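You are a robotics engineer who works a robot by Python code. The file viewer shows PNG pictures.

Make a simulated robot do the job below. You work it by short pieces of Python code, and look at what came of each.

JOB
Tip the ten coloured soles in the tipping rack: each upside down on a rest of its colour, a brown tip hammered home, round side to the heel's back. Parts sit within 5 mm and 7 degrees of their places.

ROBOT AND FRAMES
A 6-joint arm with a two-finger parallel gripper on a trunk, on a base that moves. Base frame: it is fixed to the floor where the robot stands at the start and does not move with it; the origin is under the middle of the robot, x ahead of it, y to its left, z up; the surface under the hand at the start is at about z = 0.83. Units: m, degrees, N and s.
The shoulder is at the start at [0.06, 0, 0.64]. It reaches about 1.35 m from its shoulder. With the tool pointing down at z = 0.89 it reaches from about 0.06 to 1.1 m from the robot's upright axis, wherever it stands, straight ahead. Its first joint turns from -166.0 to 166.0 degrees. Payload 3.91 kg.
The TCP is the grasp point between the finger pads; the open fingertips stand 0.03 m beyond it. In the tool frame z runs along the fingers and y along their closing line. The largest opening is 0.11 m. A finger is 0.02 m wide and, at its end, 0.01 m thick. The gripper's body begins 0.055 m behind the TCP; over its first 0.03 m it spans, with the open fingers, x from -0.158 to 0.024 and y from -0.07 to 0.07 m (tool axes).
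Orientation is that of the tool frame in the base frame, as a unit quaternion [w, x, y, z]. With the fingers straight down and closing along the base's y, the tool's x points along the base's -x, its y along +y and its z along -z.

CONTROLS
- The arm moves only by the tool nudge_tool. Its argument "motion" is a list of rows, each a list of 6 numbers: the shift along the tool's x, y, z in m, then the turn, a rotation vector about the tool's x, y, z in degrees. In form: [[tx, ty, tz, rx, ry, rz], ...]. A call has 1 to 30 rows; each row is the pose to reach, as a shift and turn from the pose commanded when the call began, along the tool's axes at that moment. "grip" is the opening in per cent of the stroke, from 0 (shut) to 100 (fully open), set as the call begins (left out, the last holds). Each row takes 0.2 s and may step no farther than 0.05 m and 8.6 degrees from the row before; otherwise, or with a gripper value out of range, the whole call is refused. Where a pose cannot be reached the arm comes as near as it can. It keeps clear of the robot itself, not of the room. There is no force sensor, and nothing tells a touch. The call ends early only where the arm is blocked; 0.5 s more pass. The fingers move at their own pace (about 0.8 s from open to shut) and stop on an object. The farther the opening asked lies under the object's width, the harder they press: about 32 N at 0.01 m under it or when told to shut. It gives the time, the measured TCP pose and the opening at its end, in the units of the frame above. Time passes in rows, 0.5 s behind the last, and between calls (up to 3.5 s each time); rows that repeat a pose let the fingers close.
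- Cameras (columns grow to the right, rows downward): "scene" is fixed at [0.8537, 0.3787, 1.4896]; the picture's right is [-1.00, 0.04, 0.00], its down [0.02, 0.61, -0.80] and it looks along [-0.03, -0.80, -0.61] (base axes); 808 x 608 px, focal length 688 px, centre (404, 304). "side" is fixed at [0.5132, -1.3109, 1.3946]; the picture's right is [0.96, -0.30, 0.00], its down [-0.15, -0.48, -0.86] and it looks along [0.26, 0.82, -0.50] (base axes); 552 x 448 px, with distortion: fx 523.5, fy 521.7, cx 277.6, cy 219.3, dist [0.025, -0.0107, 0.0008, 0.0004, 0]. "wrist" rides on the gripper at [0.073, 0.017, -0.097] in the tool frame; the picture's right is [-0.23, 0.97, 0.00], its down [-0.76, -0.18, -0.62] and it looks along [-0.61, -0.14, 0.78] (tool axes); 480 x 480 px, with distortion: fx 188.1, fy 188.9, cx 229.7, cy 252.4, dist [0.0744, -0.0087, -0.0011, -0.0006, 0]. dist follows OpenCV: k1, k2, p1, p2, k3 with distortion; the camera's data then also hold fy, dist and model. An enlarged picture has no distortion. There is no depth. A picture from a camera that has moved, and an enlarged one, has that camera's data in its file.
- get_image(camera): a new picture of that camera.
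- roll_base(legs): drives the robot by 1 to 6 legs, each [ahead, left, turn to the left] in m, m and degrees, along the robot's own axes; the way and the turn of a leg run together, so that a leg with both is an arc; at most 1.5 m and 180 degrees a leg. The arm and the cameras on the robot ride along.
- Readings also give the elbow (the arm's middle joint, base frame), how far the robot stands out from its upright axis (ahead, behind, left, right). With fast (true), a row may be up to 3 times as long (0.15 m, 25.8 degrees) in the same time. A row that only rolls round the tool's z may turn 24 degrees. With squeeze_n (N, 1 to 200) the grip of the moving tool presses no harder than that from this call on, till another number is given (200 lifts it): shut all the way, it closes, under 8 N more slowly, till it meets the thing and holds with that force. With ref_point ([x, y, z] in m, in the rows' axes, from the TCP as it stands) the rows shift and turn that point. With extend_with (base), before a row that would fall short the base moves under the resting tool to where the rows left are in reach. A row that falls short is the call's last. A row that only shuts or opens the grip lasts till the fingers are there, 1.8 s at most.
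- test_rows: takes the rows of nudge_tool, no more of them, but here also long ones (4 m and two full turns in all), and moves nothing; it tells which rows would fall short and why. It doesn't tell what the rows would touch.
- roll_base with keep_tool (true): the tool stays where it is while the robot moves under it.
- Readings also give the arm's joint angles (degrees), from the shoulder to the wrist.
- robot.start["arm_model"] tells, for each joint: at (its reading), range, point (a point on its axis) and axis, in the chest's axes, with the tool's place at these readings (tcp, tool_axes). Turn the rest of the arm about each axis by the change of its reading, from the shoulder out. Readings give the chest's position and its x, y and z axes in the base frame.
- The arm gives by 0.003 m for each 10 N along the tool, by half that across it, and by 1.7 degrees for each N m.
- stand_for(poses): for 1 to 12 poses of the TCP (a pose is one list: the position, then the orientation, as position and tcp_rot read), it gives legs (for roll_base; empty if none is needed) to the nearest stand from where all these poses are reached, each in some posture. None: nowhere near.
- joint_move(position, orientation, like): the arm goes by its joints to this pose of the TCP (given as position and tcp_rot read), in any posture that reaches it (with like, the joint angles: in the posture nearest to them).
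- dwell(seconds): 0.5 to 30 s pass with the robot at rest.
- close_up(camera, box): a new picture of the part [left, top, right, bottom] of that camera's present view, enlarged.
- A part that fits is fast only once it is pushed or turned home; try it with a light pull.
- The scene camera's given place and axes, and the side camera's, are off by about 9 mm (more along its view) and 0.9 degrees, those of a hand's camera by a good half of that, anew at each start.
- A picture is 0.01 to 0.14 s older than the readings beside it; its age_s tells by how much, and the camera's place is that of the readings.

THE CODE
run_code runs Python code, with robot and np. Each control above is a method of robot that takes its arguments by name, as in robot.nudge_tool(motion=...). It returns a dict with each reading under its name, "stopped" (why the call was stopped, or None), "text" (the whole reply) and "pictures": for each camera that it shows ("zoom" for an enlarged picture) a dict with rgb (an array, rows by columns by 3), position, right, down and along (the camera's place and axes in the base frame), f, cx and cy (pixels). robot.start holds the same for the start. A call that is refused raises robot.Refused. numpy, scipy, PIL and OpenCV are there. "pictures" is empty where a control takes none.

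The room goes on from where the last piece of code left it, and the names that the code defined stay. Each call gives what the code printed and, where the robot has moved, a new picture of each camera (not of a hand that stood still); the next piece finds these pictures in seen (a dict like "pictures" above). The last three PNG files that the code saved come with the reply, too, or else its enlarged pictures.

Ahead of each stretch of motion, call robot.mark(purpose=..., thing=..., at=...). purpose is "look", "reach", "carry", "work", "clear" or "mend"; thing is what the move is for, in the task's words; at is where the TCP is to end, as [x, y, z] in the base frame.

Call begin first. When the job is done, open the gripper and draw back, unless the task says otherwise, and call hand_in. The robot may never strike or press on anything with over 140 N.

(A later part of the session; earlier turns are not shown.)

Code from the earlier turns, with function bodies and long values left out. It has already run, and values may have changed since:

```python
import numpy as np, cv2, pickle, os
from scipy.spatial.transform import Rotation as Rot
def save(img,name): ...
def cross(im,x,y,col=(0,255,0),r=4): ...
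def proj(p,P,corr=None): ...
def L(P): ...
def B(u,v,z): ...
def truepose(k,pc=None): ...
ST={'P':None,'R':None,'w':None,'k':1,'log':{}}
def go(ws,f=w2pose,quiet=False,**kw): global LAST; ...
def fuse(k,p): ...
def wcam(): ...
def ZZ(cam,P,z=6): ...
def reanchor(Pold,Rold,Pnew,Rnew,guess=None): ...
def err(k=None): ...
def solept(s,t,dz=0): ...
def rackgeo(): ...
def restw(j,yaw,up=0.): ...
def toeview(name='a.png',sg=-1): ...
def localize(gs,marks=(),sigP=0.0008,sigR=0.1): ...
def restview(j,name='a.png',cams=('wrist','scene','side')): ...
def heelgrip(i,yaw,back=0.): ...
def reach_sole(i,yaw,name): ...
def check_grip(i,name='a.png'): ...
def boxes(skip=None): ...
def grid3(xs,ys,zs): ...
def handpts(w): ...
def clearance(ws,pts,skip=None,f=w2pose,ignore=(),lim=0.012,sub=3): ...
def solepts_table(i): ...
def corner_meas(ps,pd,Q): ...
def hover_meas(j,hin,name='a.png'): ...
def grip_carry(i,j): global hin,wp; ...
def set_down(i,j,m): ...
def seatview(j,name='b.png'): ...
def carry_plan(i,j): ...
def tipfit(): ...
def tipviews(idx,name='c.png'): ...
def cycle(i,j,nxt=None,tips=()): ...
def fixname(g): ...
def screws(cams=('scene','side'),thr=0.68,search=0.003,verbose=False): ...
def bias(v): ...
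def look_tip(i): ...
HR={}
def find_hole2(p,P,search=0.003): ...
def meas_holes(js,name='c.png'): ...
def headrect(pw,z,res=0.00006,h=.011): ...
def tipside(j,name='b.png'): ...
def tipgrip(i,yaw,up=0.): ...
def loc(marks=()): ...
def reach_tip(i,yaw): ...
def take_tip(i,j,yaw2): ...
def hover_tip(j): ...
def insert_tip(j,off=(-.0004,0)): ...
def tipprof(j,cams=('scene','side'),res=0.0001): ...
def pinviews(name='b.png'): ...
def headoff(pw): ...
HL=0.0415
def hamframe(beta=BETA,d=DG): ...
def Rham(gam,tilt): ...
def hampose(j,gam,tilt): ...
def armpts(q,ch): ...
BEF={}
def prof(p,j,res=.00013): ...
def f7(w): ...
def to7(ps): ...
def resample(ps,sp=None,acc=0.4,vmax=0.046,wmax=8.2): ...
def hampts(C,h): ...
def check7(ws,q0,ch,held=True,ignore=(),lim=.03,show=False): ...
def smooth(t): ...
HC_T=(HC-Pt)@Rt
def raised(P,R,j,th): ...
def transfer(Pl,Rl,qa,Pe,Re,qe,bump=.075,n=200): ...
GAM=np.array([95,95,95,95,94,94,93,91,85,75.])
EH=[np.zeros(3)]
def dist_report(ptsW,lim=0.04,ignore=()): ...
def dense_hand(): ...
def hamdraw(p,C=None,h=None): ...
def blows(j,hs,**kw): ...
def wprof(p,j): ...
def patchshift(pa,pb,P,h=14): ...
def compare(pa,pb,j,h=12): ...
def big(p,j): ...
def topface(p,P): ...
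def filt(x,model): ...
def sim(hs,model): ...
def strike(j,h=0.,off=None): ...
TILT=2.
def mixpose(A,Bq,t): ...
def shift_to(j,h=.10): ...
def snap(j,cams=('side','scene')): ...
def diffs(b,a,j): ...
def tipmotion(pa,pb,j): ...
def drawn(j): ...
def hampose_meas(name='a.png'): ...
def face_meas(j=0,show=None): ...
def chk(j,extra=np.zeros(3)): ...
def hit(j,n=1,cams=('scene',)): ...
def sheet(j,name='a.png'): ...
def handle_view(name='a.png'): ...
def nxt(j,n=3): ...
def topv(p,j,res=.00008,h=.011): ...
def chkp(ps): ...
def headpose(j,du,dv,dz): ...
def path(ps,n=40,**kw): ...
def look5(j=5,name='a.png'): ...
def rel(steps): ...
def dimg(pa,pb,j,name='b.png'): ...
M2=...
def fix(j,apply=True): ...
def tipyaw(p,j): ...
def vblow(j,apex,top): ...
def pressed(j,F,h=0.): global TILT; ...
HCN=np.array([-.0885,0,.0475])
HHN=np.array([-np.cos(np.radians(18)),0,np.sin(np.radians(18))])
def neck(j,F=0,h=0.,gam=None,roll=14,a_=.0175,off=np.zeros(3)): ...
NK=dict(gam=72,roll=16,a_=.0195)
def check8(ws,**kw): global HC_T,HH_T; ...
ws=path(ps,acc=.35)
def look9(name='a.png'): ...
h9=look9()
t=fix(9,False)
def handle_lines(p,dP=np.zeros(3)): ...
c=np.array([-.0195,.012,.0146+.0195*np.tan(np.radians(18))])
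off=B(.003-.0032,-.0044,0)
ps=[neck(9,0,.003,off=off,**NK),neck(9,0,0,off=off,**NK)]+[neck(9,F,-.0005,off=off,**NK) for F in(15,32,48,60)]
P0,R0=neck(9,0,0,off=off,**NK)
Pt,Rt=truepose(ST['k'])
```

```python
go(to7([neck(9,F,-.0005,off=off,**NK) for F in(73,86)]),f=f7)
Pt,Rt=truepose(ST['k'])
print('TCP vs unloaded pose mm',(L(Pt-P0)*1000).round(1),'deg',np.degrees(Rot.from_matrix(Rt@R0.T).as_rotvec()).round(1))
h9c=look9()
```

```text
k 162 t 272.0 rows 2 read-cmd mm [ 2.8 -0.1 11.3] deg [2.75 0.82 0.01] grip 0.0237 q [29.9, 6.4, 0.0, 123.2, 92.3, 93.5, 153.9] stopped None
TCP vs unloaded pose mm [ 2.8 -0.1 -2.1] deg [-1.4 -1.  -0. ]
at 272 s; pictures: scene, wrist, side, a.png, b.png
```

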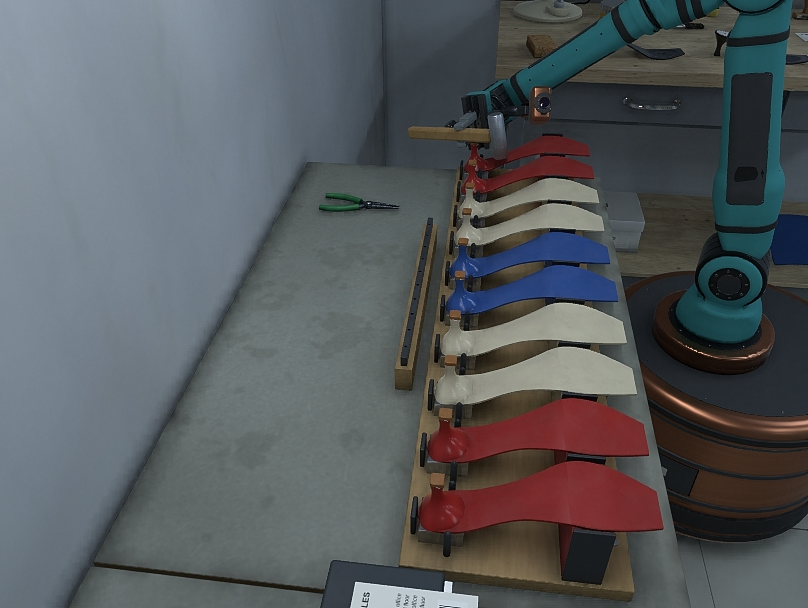

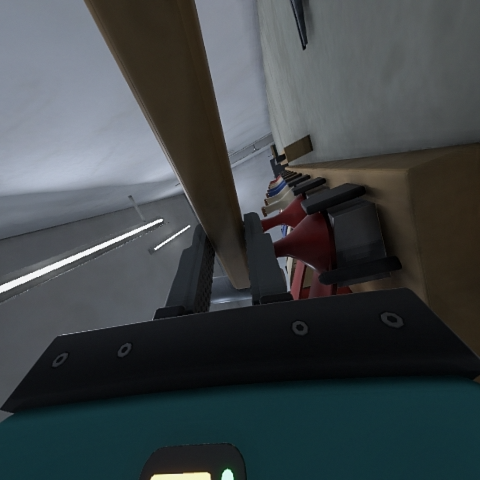

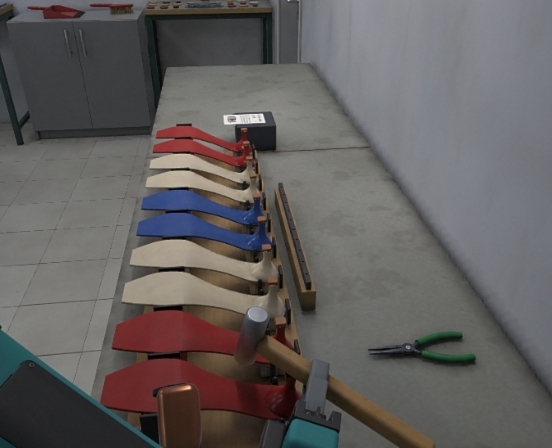

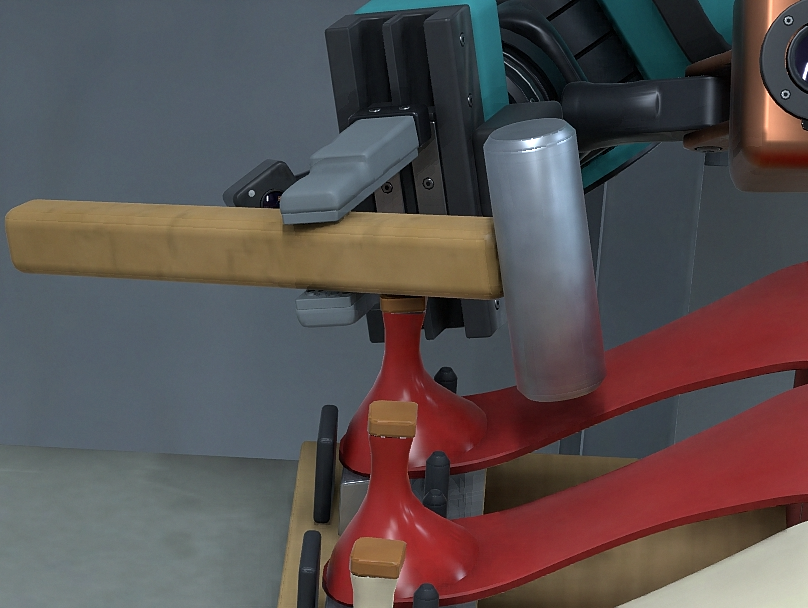

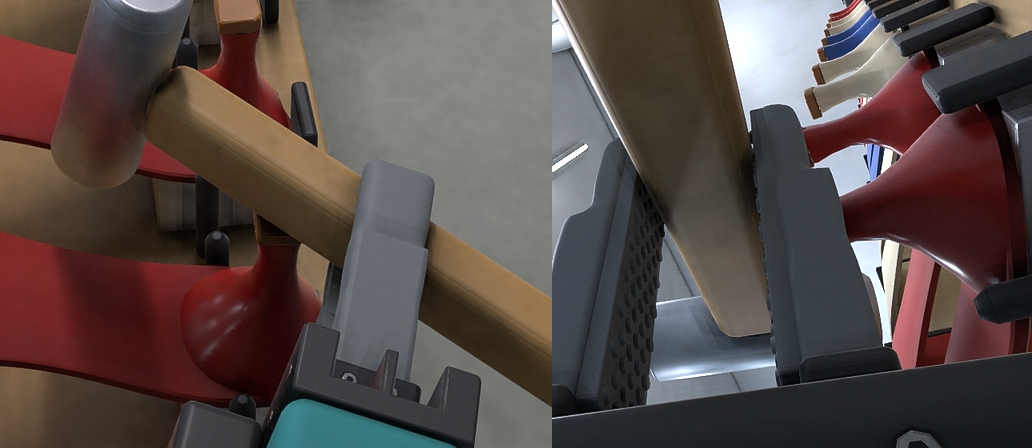

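```python
tg=headpose(9,-.003,-.0285,-.0045)
robot.mark(purpose='look',thing='brown tip',at=list(tg[0]))
A=neck(9,0,.002,off=off,**NK); seq=[A,neck(9,0,.03,off=off+B(.004,0,0),**NK),headpose(9,-.02,-.012,.028),headpose(9,-.003,-.0285,.018),tg]; out=[]
for a,b in zip(seq[:-1],seq[1:]): out+=[mixpose(a,b,t) for t in np.linspace(0,1,40)[(1 if out else 0):]]
ws=to7([neck(9,40,-.0005,off=off,**NK),A]+[f7(w) for w in resample(out,acc=.35)])
check8(ws[2:],ignore=())
go(ws,f=f7)
low,p9a=look5(9)
save(np.hstack([topv(p,9,.00006) for p in(BEF[9]['scene'],h9[0],p9a)]),'b.png')
```

```text
rows 7 joint margin 14 {'finger': (4, 'rheel9', 1), 'mount': (11, 'rbell9', 1), 'rail': (29, 'anvils', 1), 'copper': (11, 'toerests', 1), 'head': (0, 'rheel9', 7), 'handle': (4, 'rheel9', 1)}
k 163 t 274.3 rows 9 read-cmd mm [ 1.9 -0.3  0.2] deg [ 0.39  0.2  -0.11] grip 0.0238 q [33.1, 9.8, 0.0, 111.8, 84.4, 96.0, 147.7] stopped None
face off mm [-0.7  6.7  0.6] miss 0.2 scores 10.65 5.5
lower face rel. tip top [ -4.  -21.3  -3.9] miss 0.2
yaw [-4.1, -1.8]
at 274 s; pictures: scene, wrist, side, a.png, b.png
```

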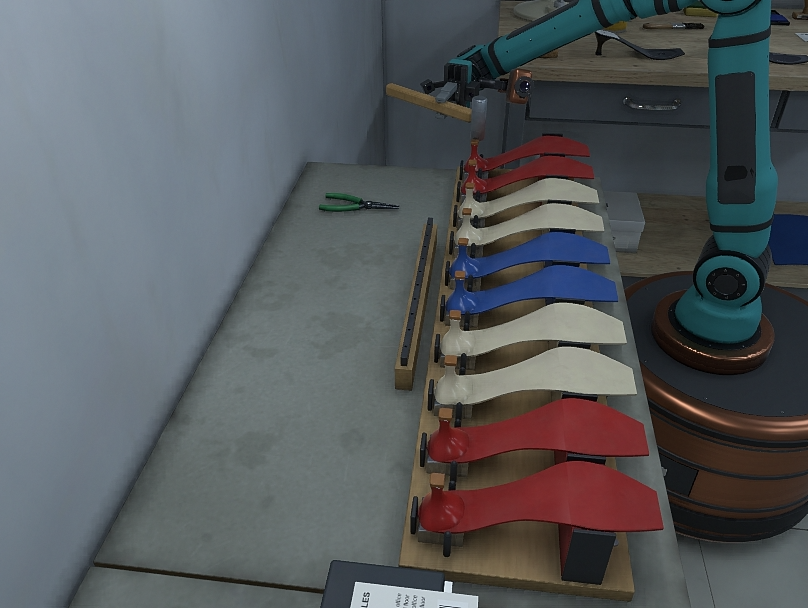

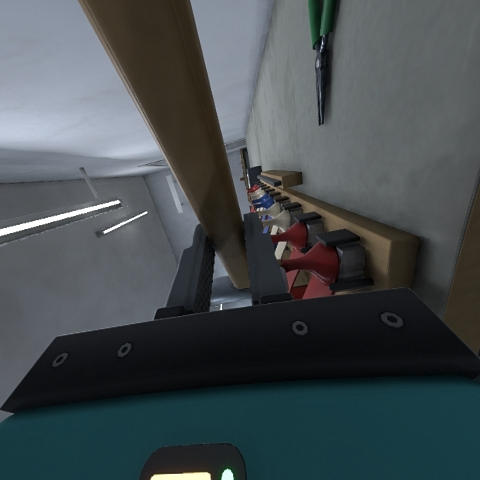

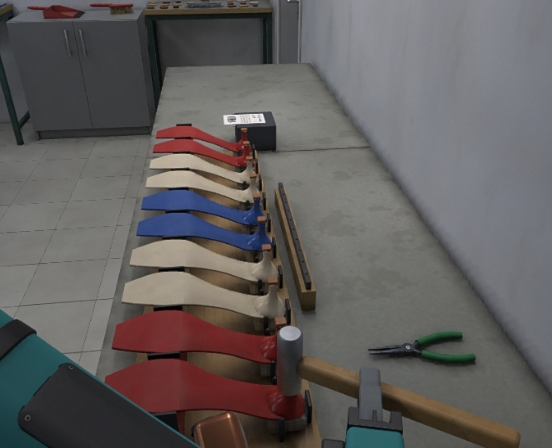

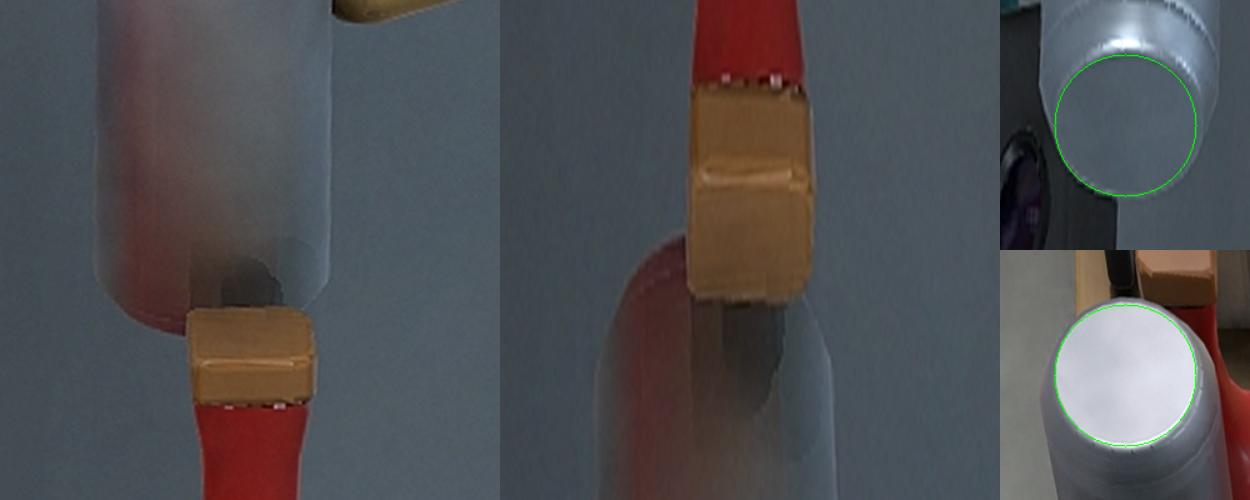

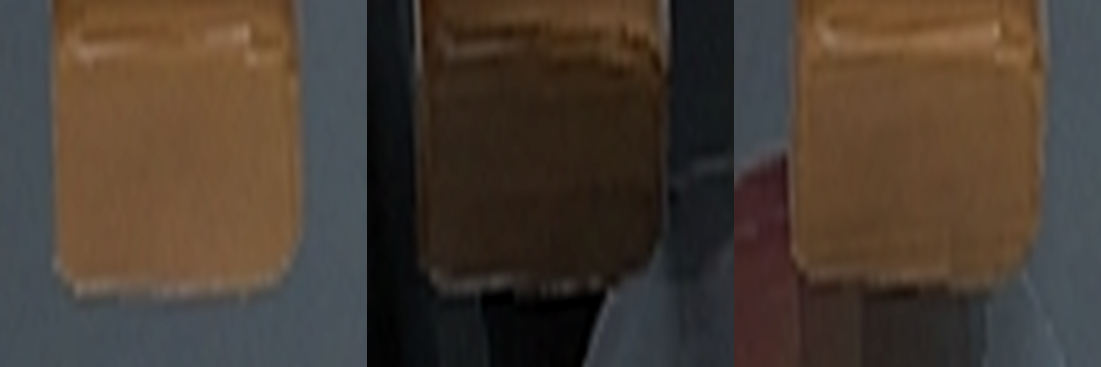

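```python
BIAS=np.array([.0007,0,0]); t=fix(9,False); TNOW=np.array([-.088,0,.0478])*.5+t*[.5,0,.5]
def setj(j): EH[0]=Rham(GAM[j],TILT)[0]@(TNOW-HC_T)+BIAS
def fix(j,apply=True):
    global TNOW,HCN
    d,e,it=face_meas(j); Pt,Rt=truepose(ST['k']); top=ST['P']+ST['R']@(HC_T-[0,HL,0])+EH[0]+d; t=(top-Pt)@Rt
    print('  top in tool',(t*1000).round(1))
    if apply and e<.0007: TNOW=TNOW*.3+t*[.7,0,.7]; HCN=TNOW.copy(); setj(j)
    return t
setj(9); HCN=TNOW.copy(); low,p9a=look5(9)
cur=L(low-HR[9]-[0,0,.0055])*1000
wp=np.array([cur,(-8,-24.5,-4.3),(-15,-23,-4.5),(-21.5,-17.5,-4.5),(-24.6,-11,-4.5),(-24.2,-6.2,-4.5)])
robot.mark(purpose='look',thing='brown tip',at=list(ST['P']+B(*(wp[-1]-cur))/1000))
P0,R0=ST['P'].copy(),ST['R'].copy()
chkp([(P0+B(*(w-cur))/1000,R0) for w in wp[1:]])
rel(wp[1:]-cur)
low,p9b=look5(9); dimg(p9a,p9b,9)
```

```text
face off mm [-0.7  6.7  0.6] miss 0.2 scores 10.65 5.53
  top in tool [-88.6 -41.9  49.3]
face off mm [1.4 0.2 1.4] miss 0.2 scores 10.77 5.55
lower face rel. tip top [ -4.1 -21.2  -3.9] miss 0.2
yaw [-3.9, -2.3]
[ 33.   8.   0. 114.  84.  95. 147.] 0.0 {'head': (2, 'rheel9', 0), 'handle': (24, 'rheel9', 3)}
k 164 t 275.8 rows 5 read-cmd mm [ 0.7  1.2 -2. ] deg [ 0.48  0.36 -0.09] grip 0.0238 q [32.6, 7.8, 0.0, 114.6, 84.6, 95.4, 147.1] stopped None
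face off mm [1.5 0.4 1. ] miss 0.2 scores 10.7 5.67
lower face rel. tip top [-24.3  -5.9  -4.9] miss 0.2
yaw [-0.2, -1.9]
at 276 s; pictures: scene, wrist, side, a.png, b.png
```

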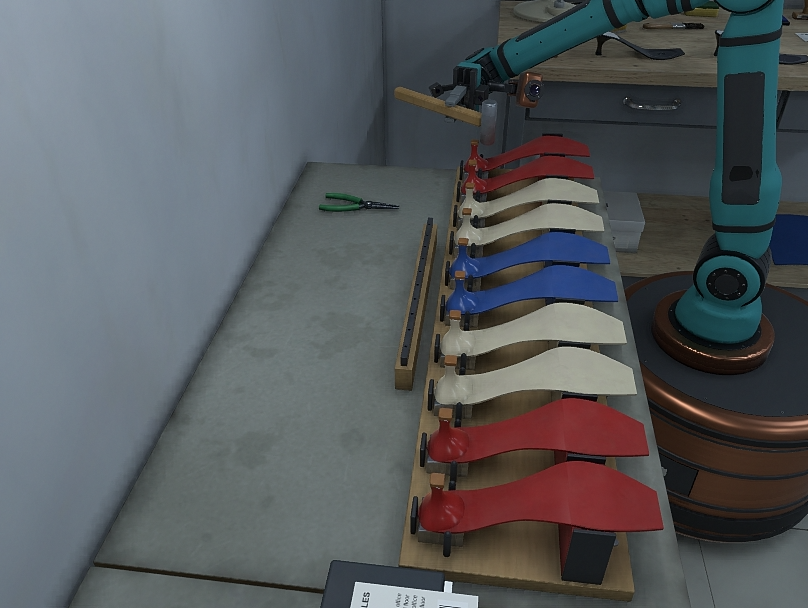

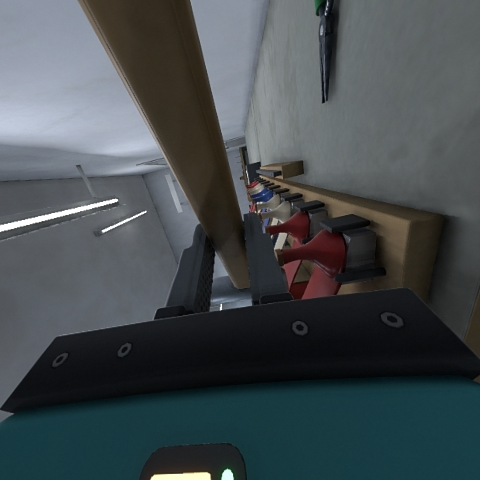

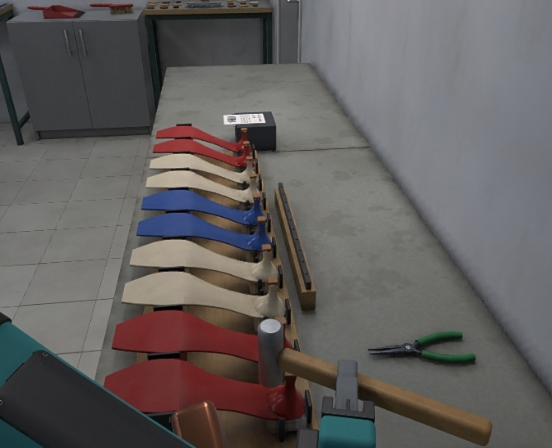

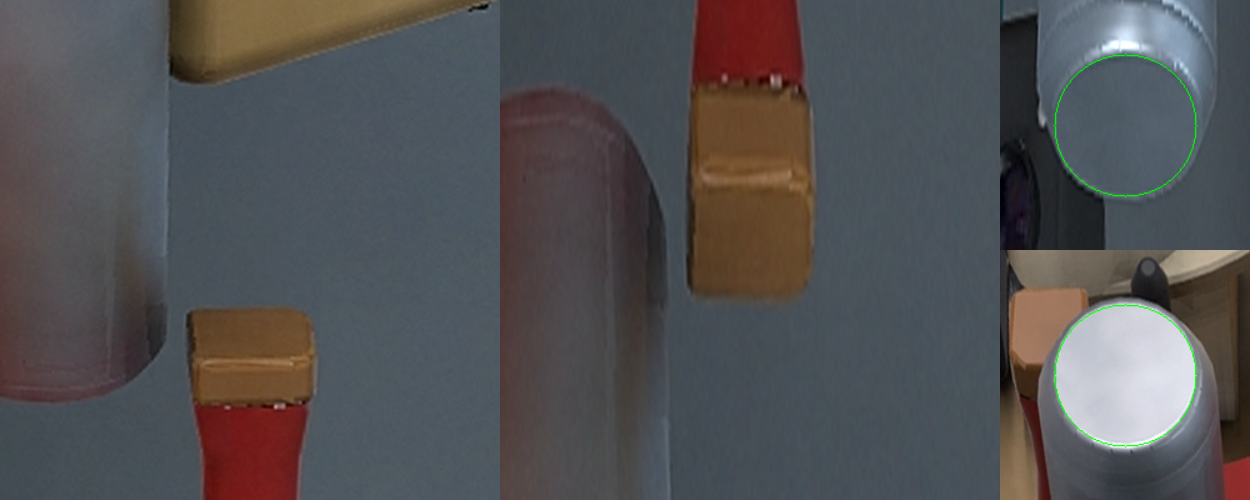

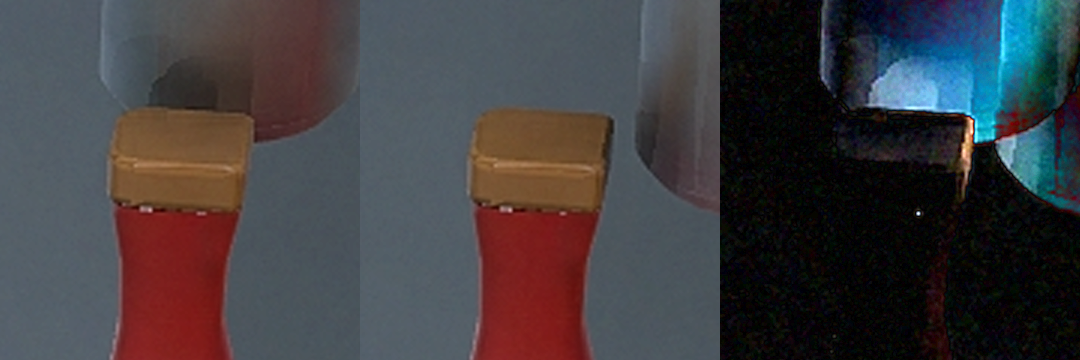

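```python
robot.mark(purpose='look',thing='brown tip',at=list(ST['P']+B(.0028,-.0006,0)))
rel([(1.4,0,0),(2.2,-.2,0),(2.8,-.6,0)])
low,p9c=look5(9); dimg(p9b,p9c,9)
```

```text
k 165 t 276.4 rows 3 read-cmd mm [ 0.4  0.5 -0.7] deg [ 0.48  0.36 -0.09] grip 0.0238 q [32.5, 8.0, 0.0, 114.4, 84.7, 95.4, 147.1] stopped None
face off mm [0.8 1.1 0.9] miss 0.1 scores 10.64 5.55
lower face rel. tip top [-22.2  -5.8  -5. ] miss 0.1
yaw [-0.2, -2.0]
at 276 s; pictures: scene, wrist, side, a.png, b.png
```

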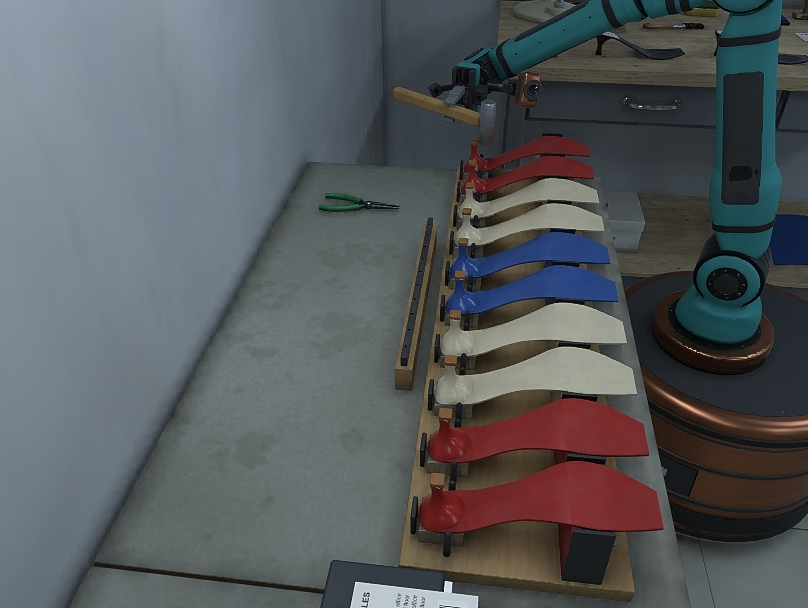

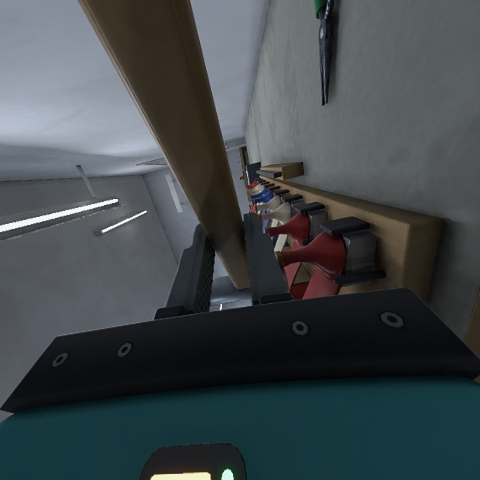

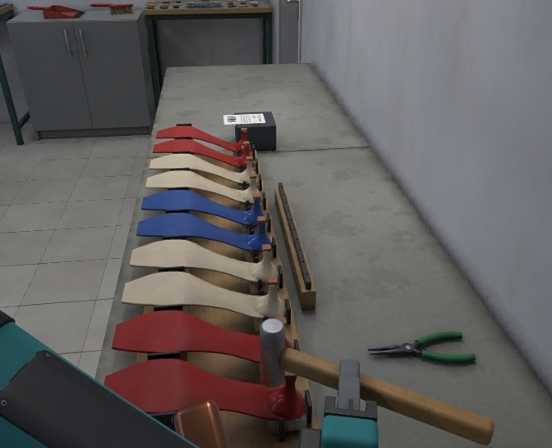

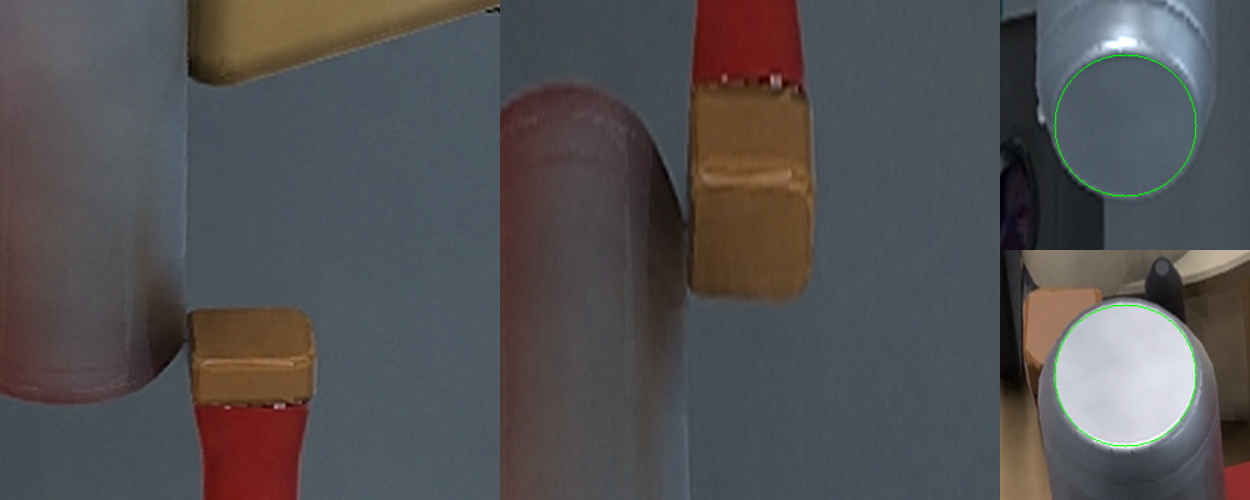

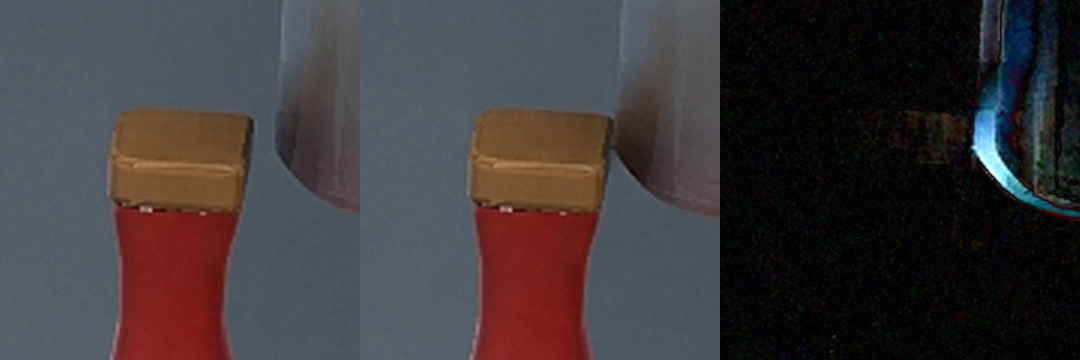

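```python
rel([(.6,-.5,0)])
low,p9d=look5(9); dimg(p9c,p9d,9)
```

```text
k 166 t 276.7 rows 1 read-cmd mm [ 0.4  1.4 -1.9] deg [ 0.48  0.36 -0.09] grip 0.0238 q [32.5, 8.0, 0.0, 114.3, 84.6, 95.4, 147.1] stopped None
face off mm [0.5 0.8 0.7] miss 0.2 scores 10.58 5.56
lower face rel. tip top [-21.9  -6.6  -5.2] miss 0.2
yaw [0.6, -1.8]
at 277 s; pictures: scene, wrist, side, a.png, b.png
```

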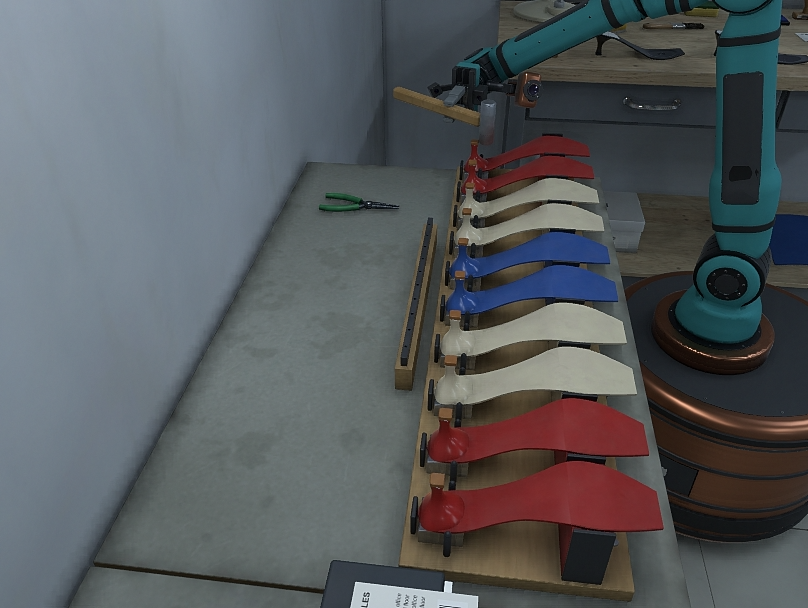

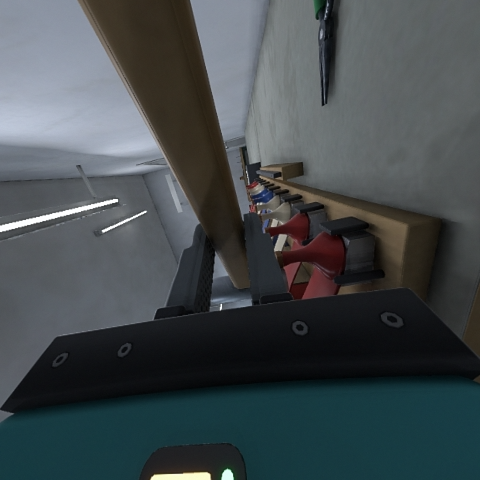

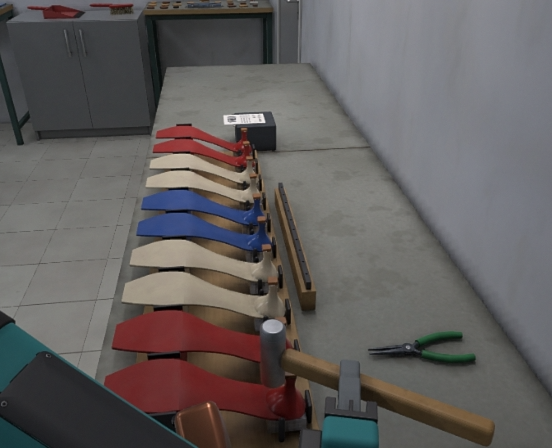

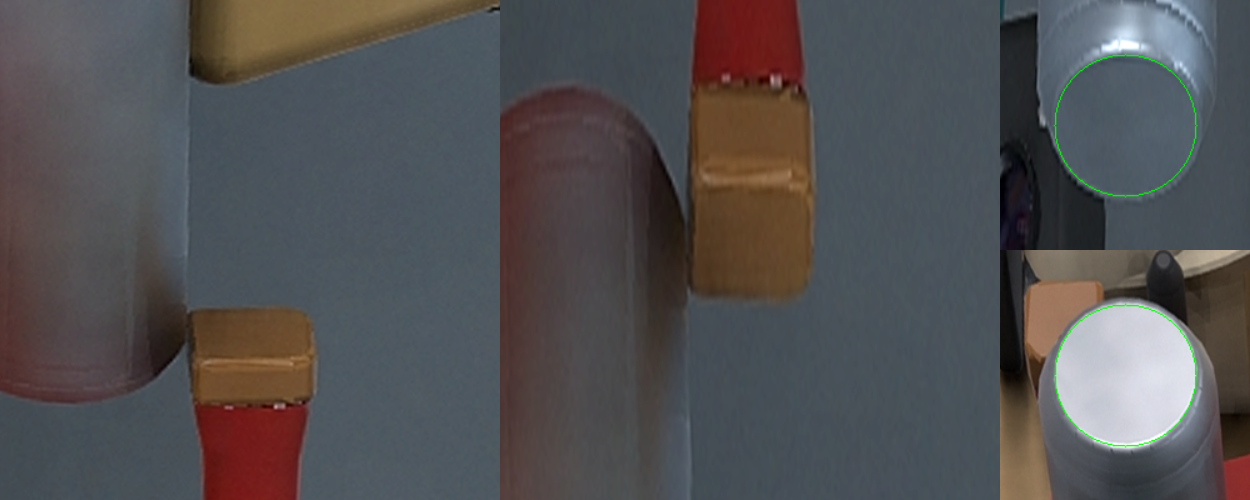

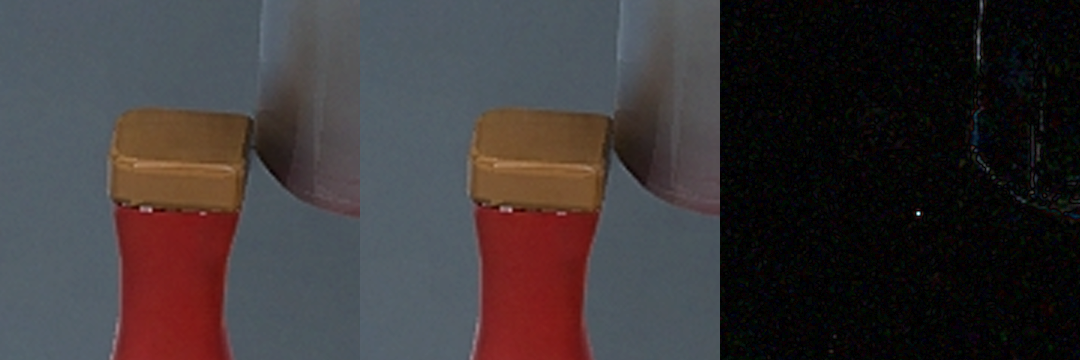

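```python
rel([(.7,-.2,0)])
low,p9e=look5(9); dimg(p9d,p9e,9)
```

```text
k 167 t 277.2 rows 1 read-cmd mm [ 1.3 -0.1 -1.7] deg [ 0.48  0.36 -0.09] grip 0.0238 q [32.5, 8.2, 0.0, 114.1, 84.6, 95.5, 147.1] stopped None
face off mm [1.1 0.1 0.4] miss 0.2 scores 10.49 5.65
lower face rel. tip top [-20.5  -7.5  -5.5] miss 0.2
yaw [8.0, 6.0]
at 277 s; pictures: scene, wrist, side, a.png, b.png
```

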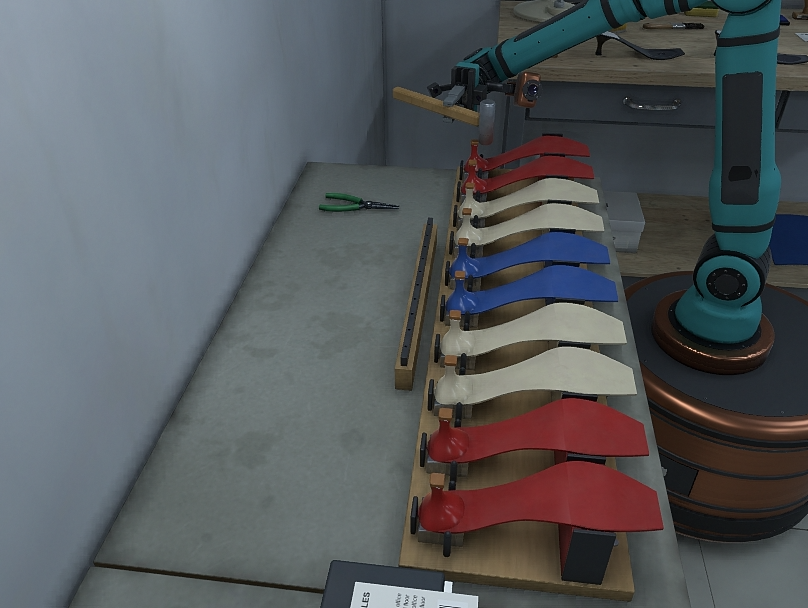

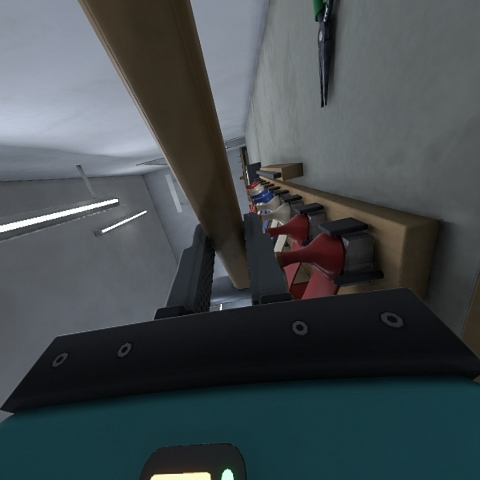

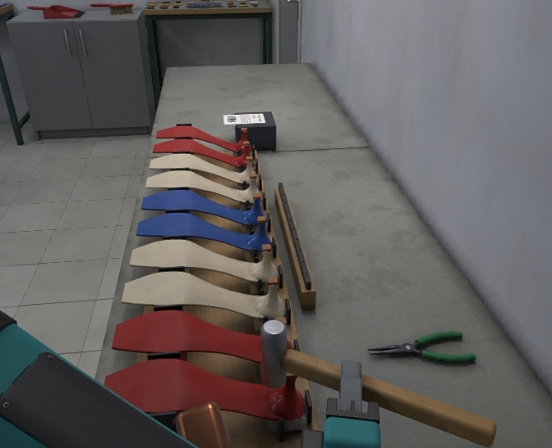

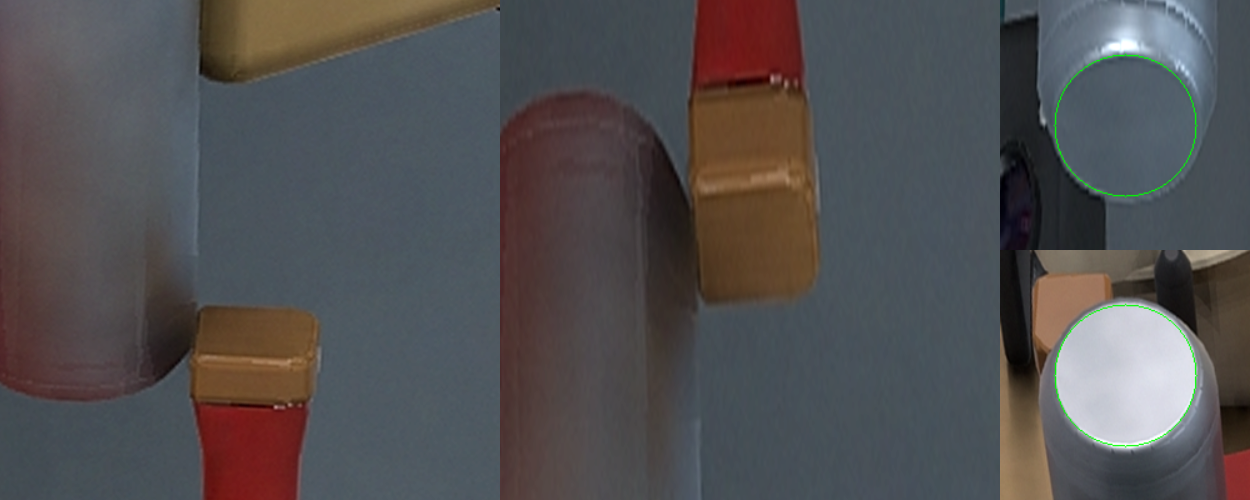

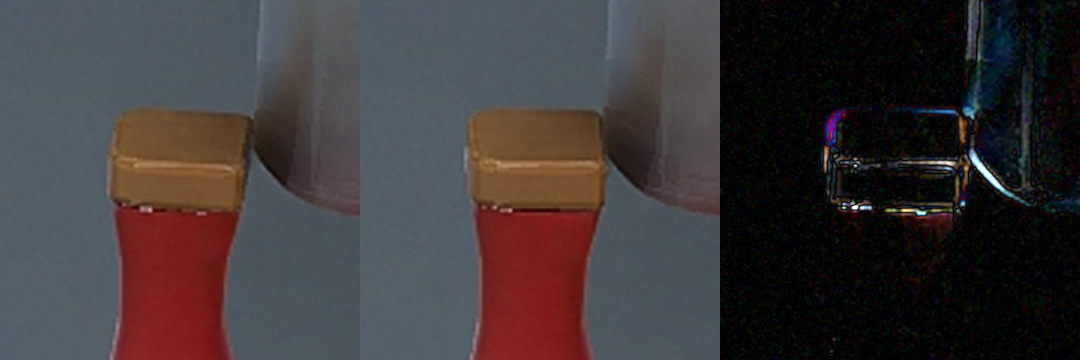

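```python
robot.mark(purpose='mend',thing='brown tip',at=list(ST['P']+B(-.0013,.0135,.0005)))
rel([(-1.6,3,.5),(-2,8,.5),(-1.6,12,.5),(-1.3,13.5,.5)])
low,p9f=look5(9)
```

```text
k 168 t 278.3 rows 4 read-cmd mm [1.  0.8 0.1] deg [ 0.48  0.36 -0.09] grip 0.0238 q [31.5, 7.6, 0.0, 114.8, 85.2, 94.5, 147.1] stopped None
face off mm [ 1.1 -0.1  0.9] miss 0.2 scores 10.35 5.51
lower face rel. tip top [-21.9   5.8  -4.5] miss 0.2
yaw [6.9, 1.6]
at 278 s; pictures: scene, wrist, side, a.png
```

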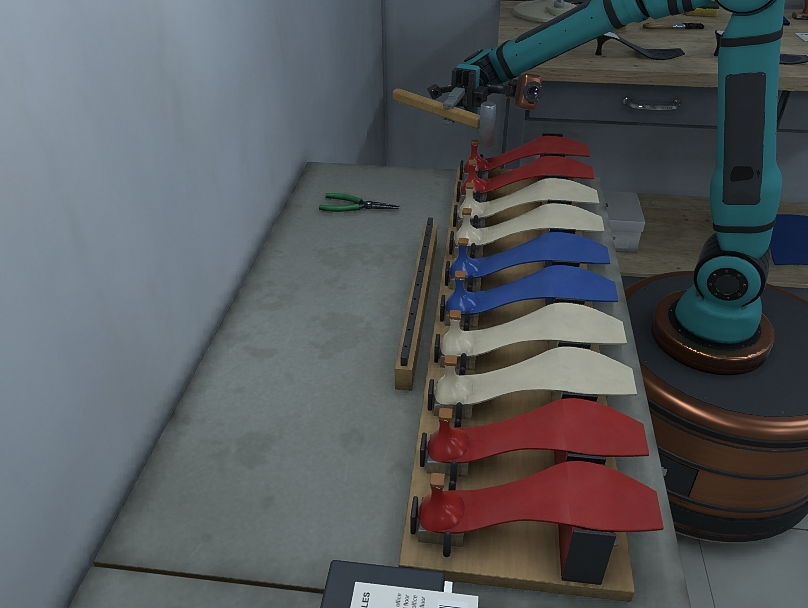

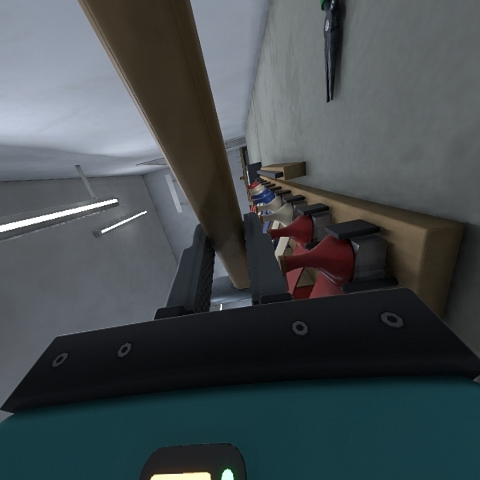

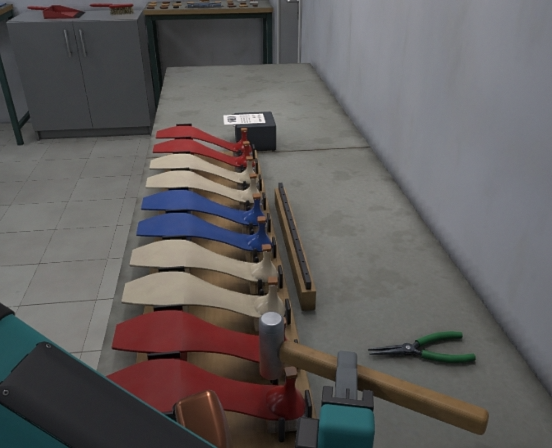

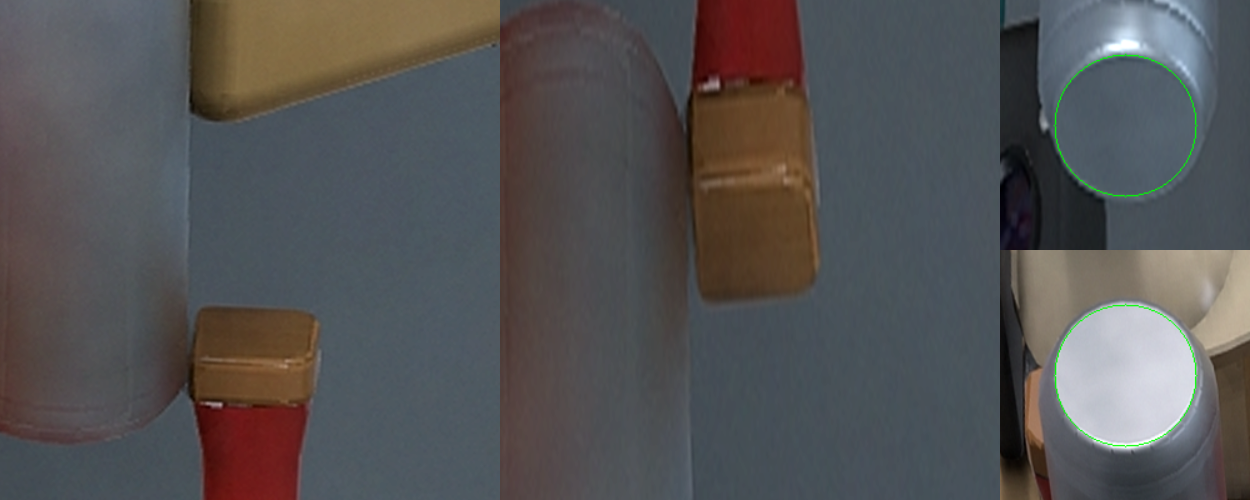

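```python
rel([(.55,1.0,0)])
low,p9g=look5(9)
save(np.hstack([topv(p,9,.00006) for p in(BEF[9]['scene'],p9b,p9e,p9g)]),'b.png')
```

```text
k 169 t 278.9 rows 1 read-cmd mm [1.7 1.2 0.5] deg [ 0.48  0.36 -0.09] grip 0.0238 q [31.3, 7.6, 0.0, 114.7, 85.3, 94.4, 147.2] stopped None
face off mm [1.4 0.4 1.3] miss 0.2 scores 10.41 5.54
lower face rel. tip top [-21.    7.3  -4.1] miss 0.2
yaw [0.1, 2.7]
at 279 s; pictures: scene, wrist, side, a.png, b.png
```

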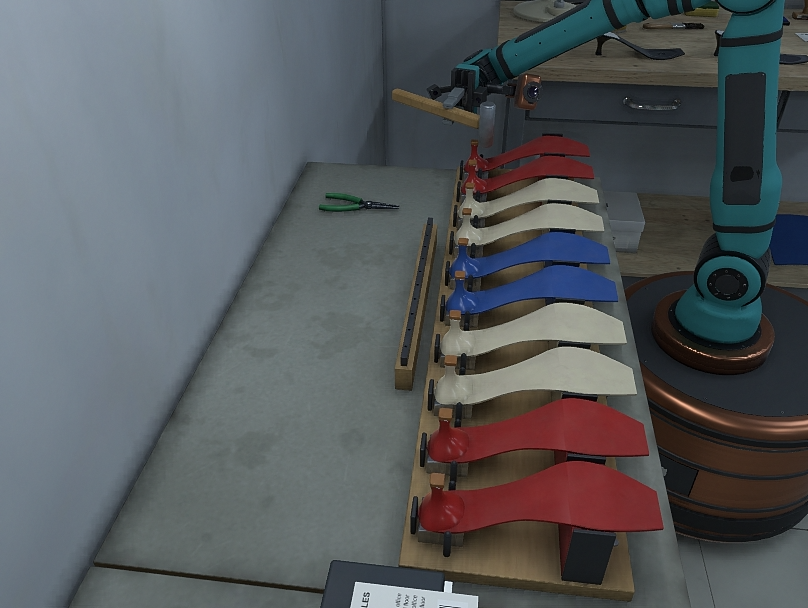

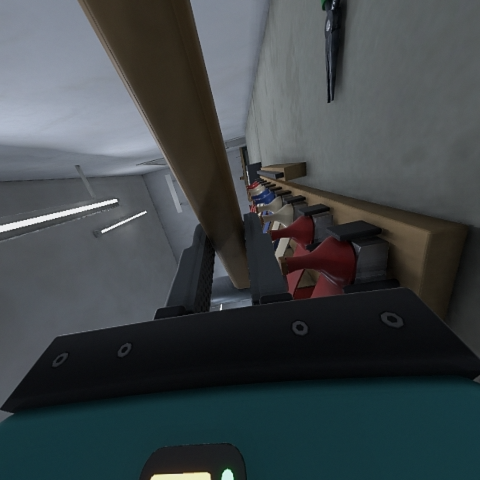

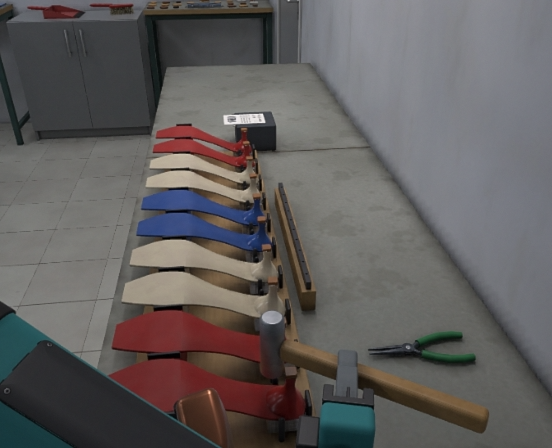

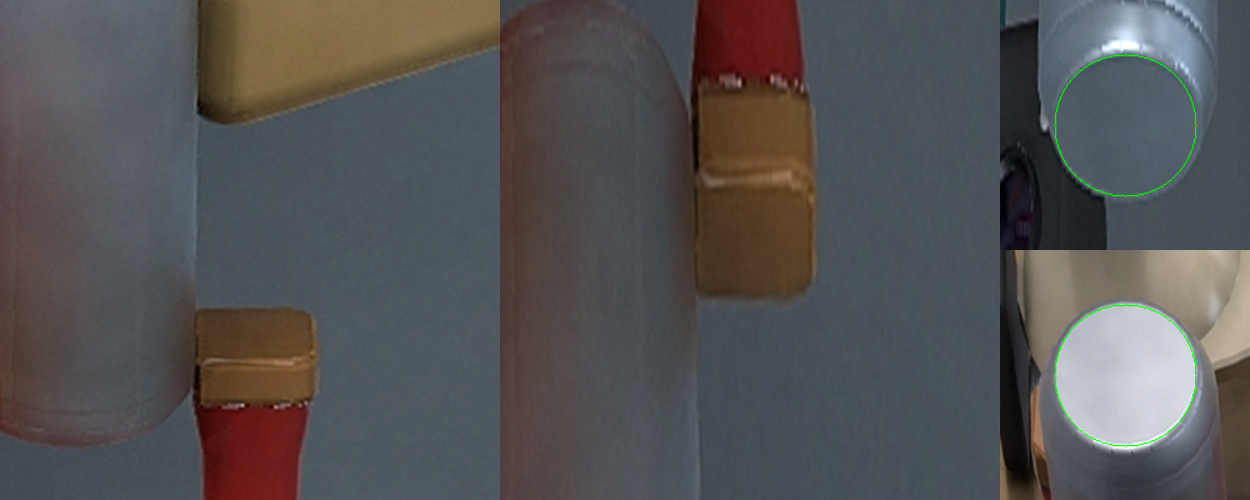

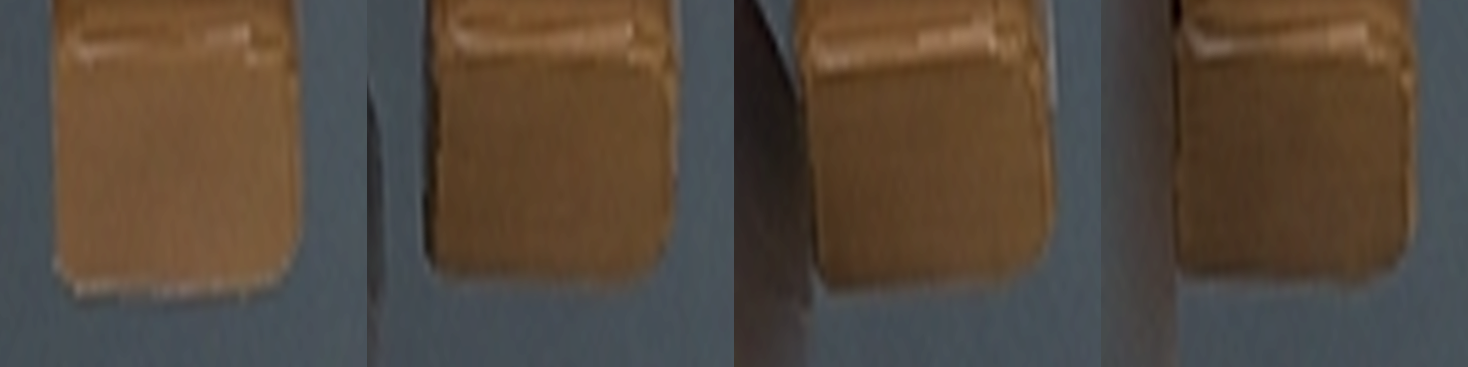

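```python
fix(9)
M3={k:M2[k] for k in('2f+.03','f+.05','f+.08')}; M3['f+.065']=[('f',.1),('p',.065)]
for hs in([.115,-.055,.115],[.115,-.055,.115,.115,-.055,.115]): print([sim(hs,m) for m in M3.values()].__repr__().replace('np.float64',''))
for j in range(9,-1,-1):
    setj(j); print(j,round(np.linalg.norm(strike(j,.115)[0]-strike(j,-.055)[0]),4),end=' '); chkp([strike(j,h) for h in(.115,.03)]+[(lambda P,R:(P,R))(*strike(j,-.019))])
setj(9)
```

```text
face off mm [1.4 0.4 1.3] miss 0.2 scores 10.41 5.54
  top in tool [-88.1 -41.2  48.2]
[((0.65), (20.9)), ((0.64), (19.1)), ((0.37), (6.3)), ((0.52), (12.7))]
[((0.65), (20.9)), ((0.64), (19.1)), ((0.37), (6.5)), ((0.52), (12.7))]
9 0.1485 [ 31.  10.   0. 112.  84.  93. 146.] 0.0 {'head': (-1, 'rheel9', 2), 'handle': (12, 'rheel9', 2)}
8 0.1485 [ 21.  11.   0. 111.  84.  93. 147.] 0.0 {'head': (-1, 'rheel8', 2), 'rail': (31, 'anvils', 2), 'block': (24, 'rheel9', 2), 'copper': (11, 'rsoleA9', 2), 'handle': (12, 'rheel8', 2)}
7 0.1485 [ 12.  13.   0. 109.  85.  91. 147.] 0.0 {'head': (-1, 'rheel7', 2), 'block': (34, 'rheel8', 2), 'copper': (7, 'rheel9', 2), 'handle': (12, 'rheel7', 2)}
6 0.1485 [  4.  14.   0. 107.  88.  86. 148.] 0.0 {'head': (-1, 'rheel6', 2), 'mount': (39, 'strip', 2), 'block': (38, 'rheel7', 2), 'copper': (7, 'rheel8', 2), 'handle': (12, 'rheel6', 2), 'forearm': (35, 'rheel9', 2), 'j6': (37, 'rheel9', 2)}
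5 0.1485 [ -3.  15.   0. 105.  92.  80. 149.] 0.0 {'head': (-1, 'rheel5', 2), 'mount': (39, 'strip', 2), 'rail': (14, 'strip', 2), 'block': (40, 'rheel6', 2), 'copper': (7, 'rheel7', 2), 'handle': (12, 'rheel5', 2), 'forearm': (36, 'rheel8', 2), 'j6': (40, 'rheel8', 2)}
4 0.1485 [-10.  18.   0. 102.  95.  74. 149.] 0.0 {'head': (-1, 'rheel4', 2), 'mount': (39, 'strip', 2), 'rail': (15, 'strip', 2), 'block': (40, 'rheel5', 2), 'copper': (7, 'rheel6', 2), 'wrist': (34, 'strip', 2), 'handle': (12, 'rheel4', 2), 'forearm': (36, 'rheel7', 2), 'j6': (32, 'strip', 2)}
3 0.1485 [-17.  21.   0.  96.  97.  69. 151.] 0.0 {'head': (-1, 'rheel3', 2), 'mount': (39, 'strip', 2), 'rail': (14, 'strip', 2), 'copper': (7, 'rheel5', 2), 'wrist': (34, 'strip', 2), 'handle': (12, 'rheel3', 2), 'forearm': (37, 'rheel6', 2), 'j6': (34, 'strip', 2)}
2 0.1485 [-23.  26.   0.  90.  99.  63. 152.] 0.0 {'head': (-1, 'rheel2', 2), 'mount': (40, 'strip', 2), 'rail': (14, 'strip', 2), 'copper': (7, 'rheel4', 2), 'wrist': (34, 'strip', 2), 'handle': (12, 'rheel2', 2), 'forearm': (36, 'rheel5', 2), 'j6': (34, 'strip', 2)}
1 0.1485 [-28.  30.   0.  82. 100.  58. 155.] 0.0 {'head': (-1, 'rheel1', 2), 'rail': (17, 'strip', 2), 'copper': (7, 'rheel3', 2), 'wrist': (34, 'strip', 2), 'handle': (12, 'rheel1', 2), 'forearm': (33, 'rheel4', 2), 'j6': (34, 'strip', 2)}
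0 0.1485 [-32.  36.   0.  72.  99.  53. 159.] 0.0 {'head': (-1, 'rheel0', 2), 'copper': (7, 'rheel2', 2), 'wrist': (38, 'strip', 2), 'handle': (12, 'rheel0', 2), 'forearm': (30, 'rheel3', 2)}
at 279 s; pictures: 908_zoom.png, 909_zoom.png
```

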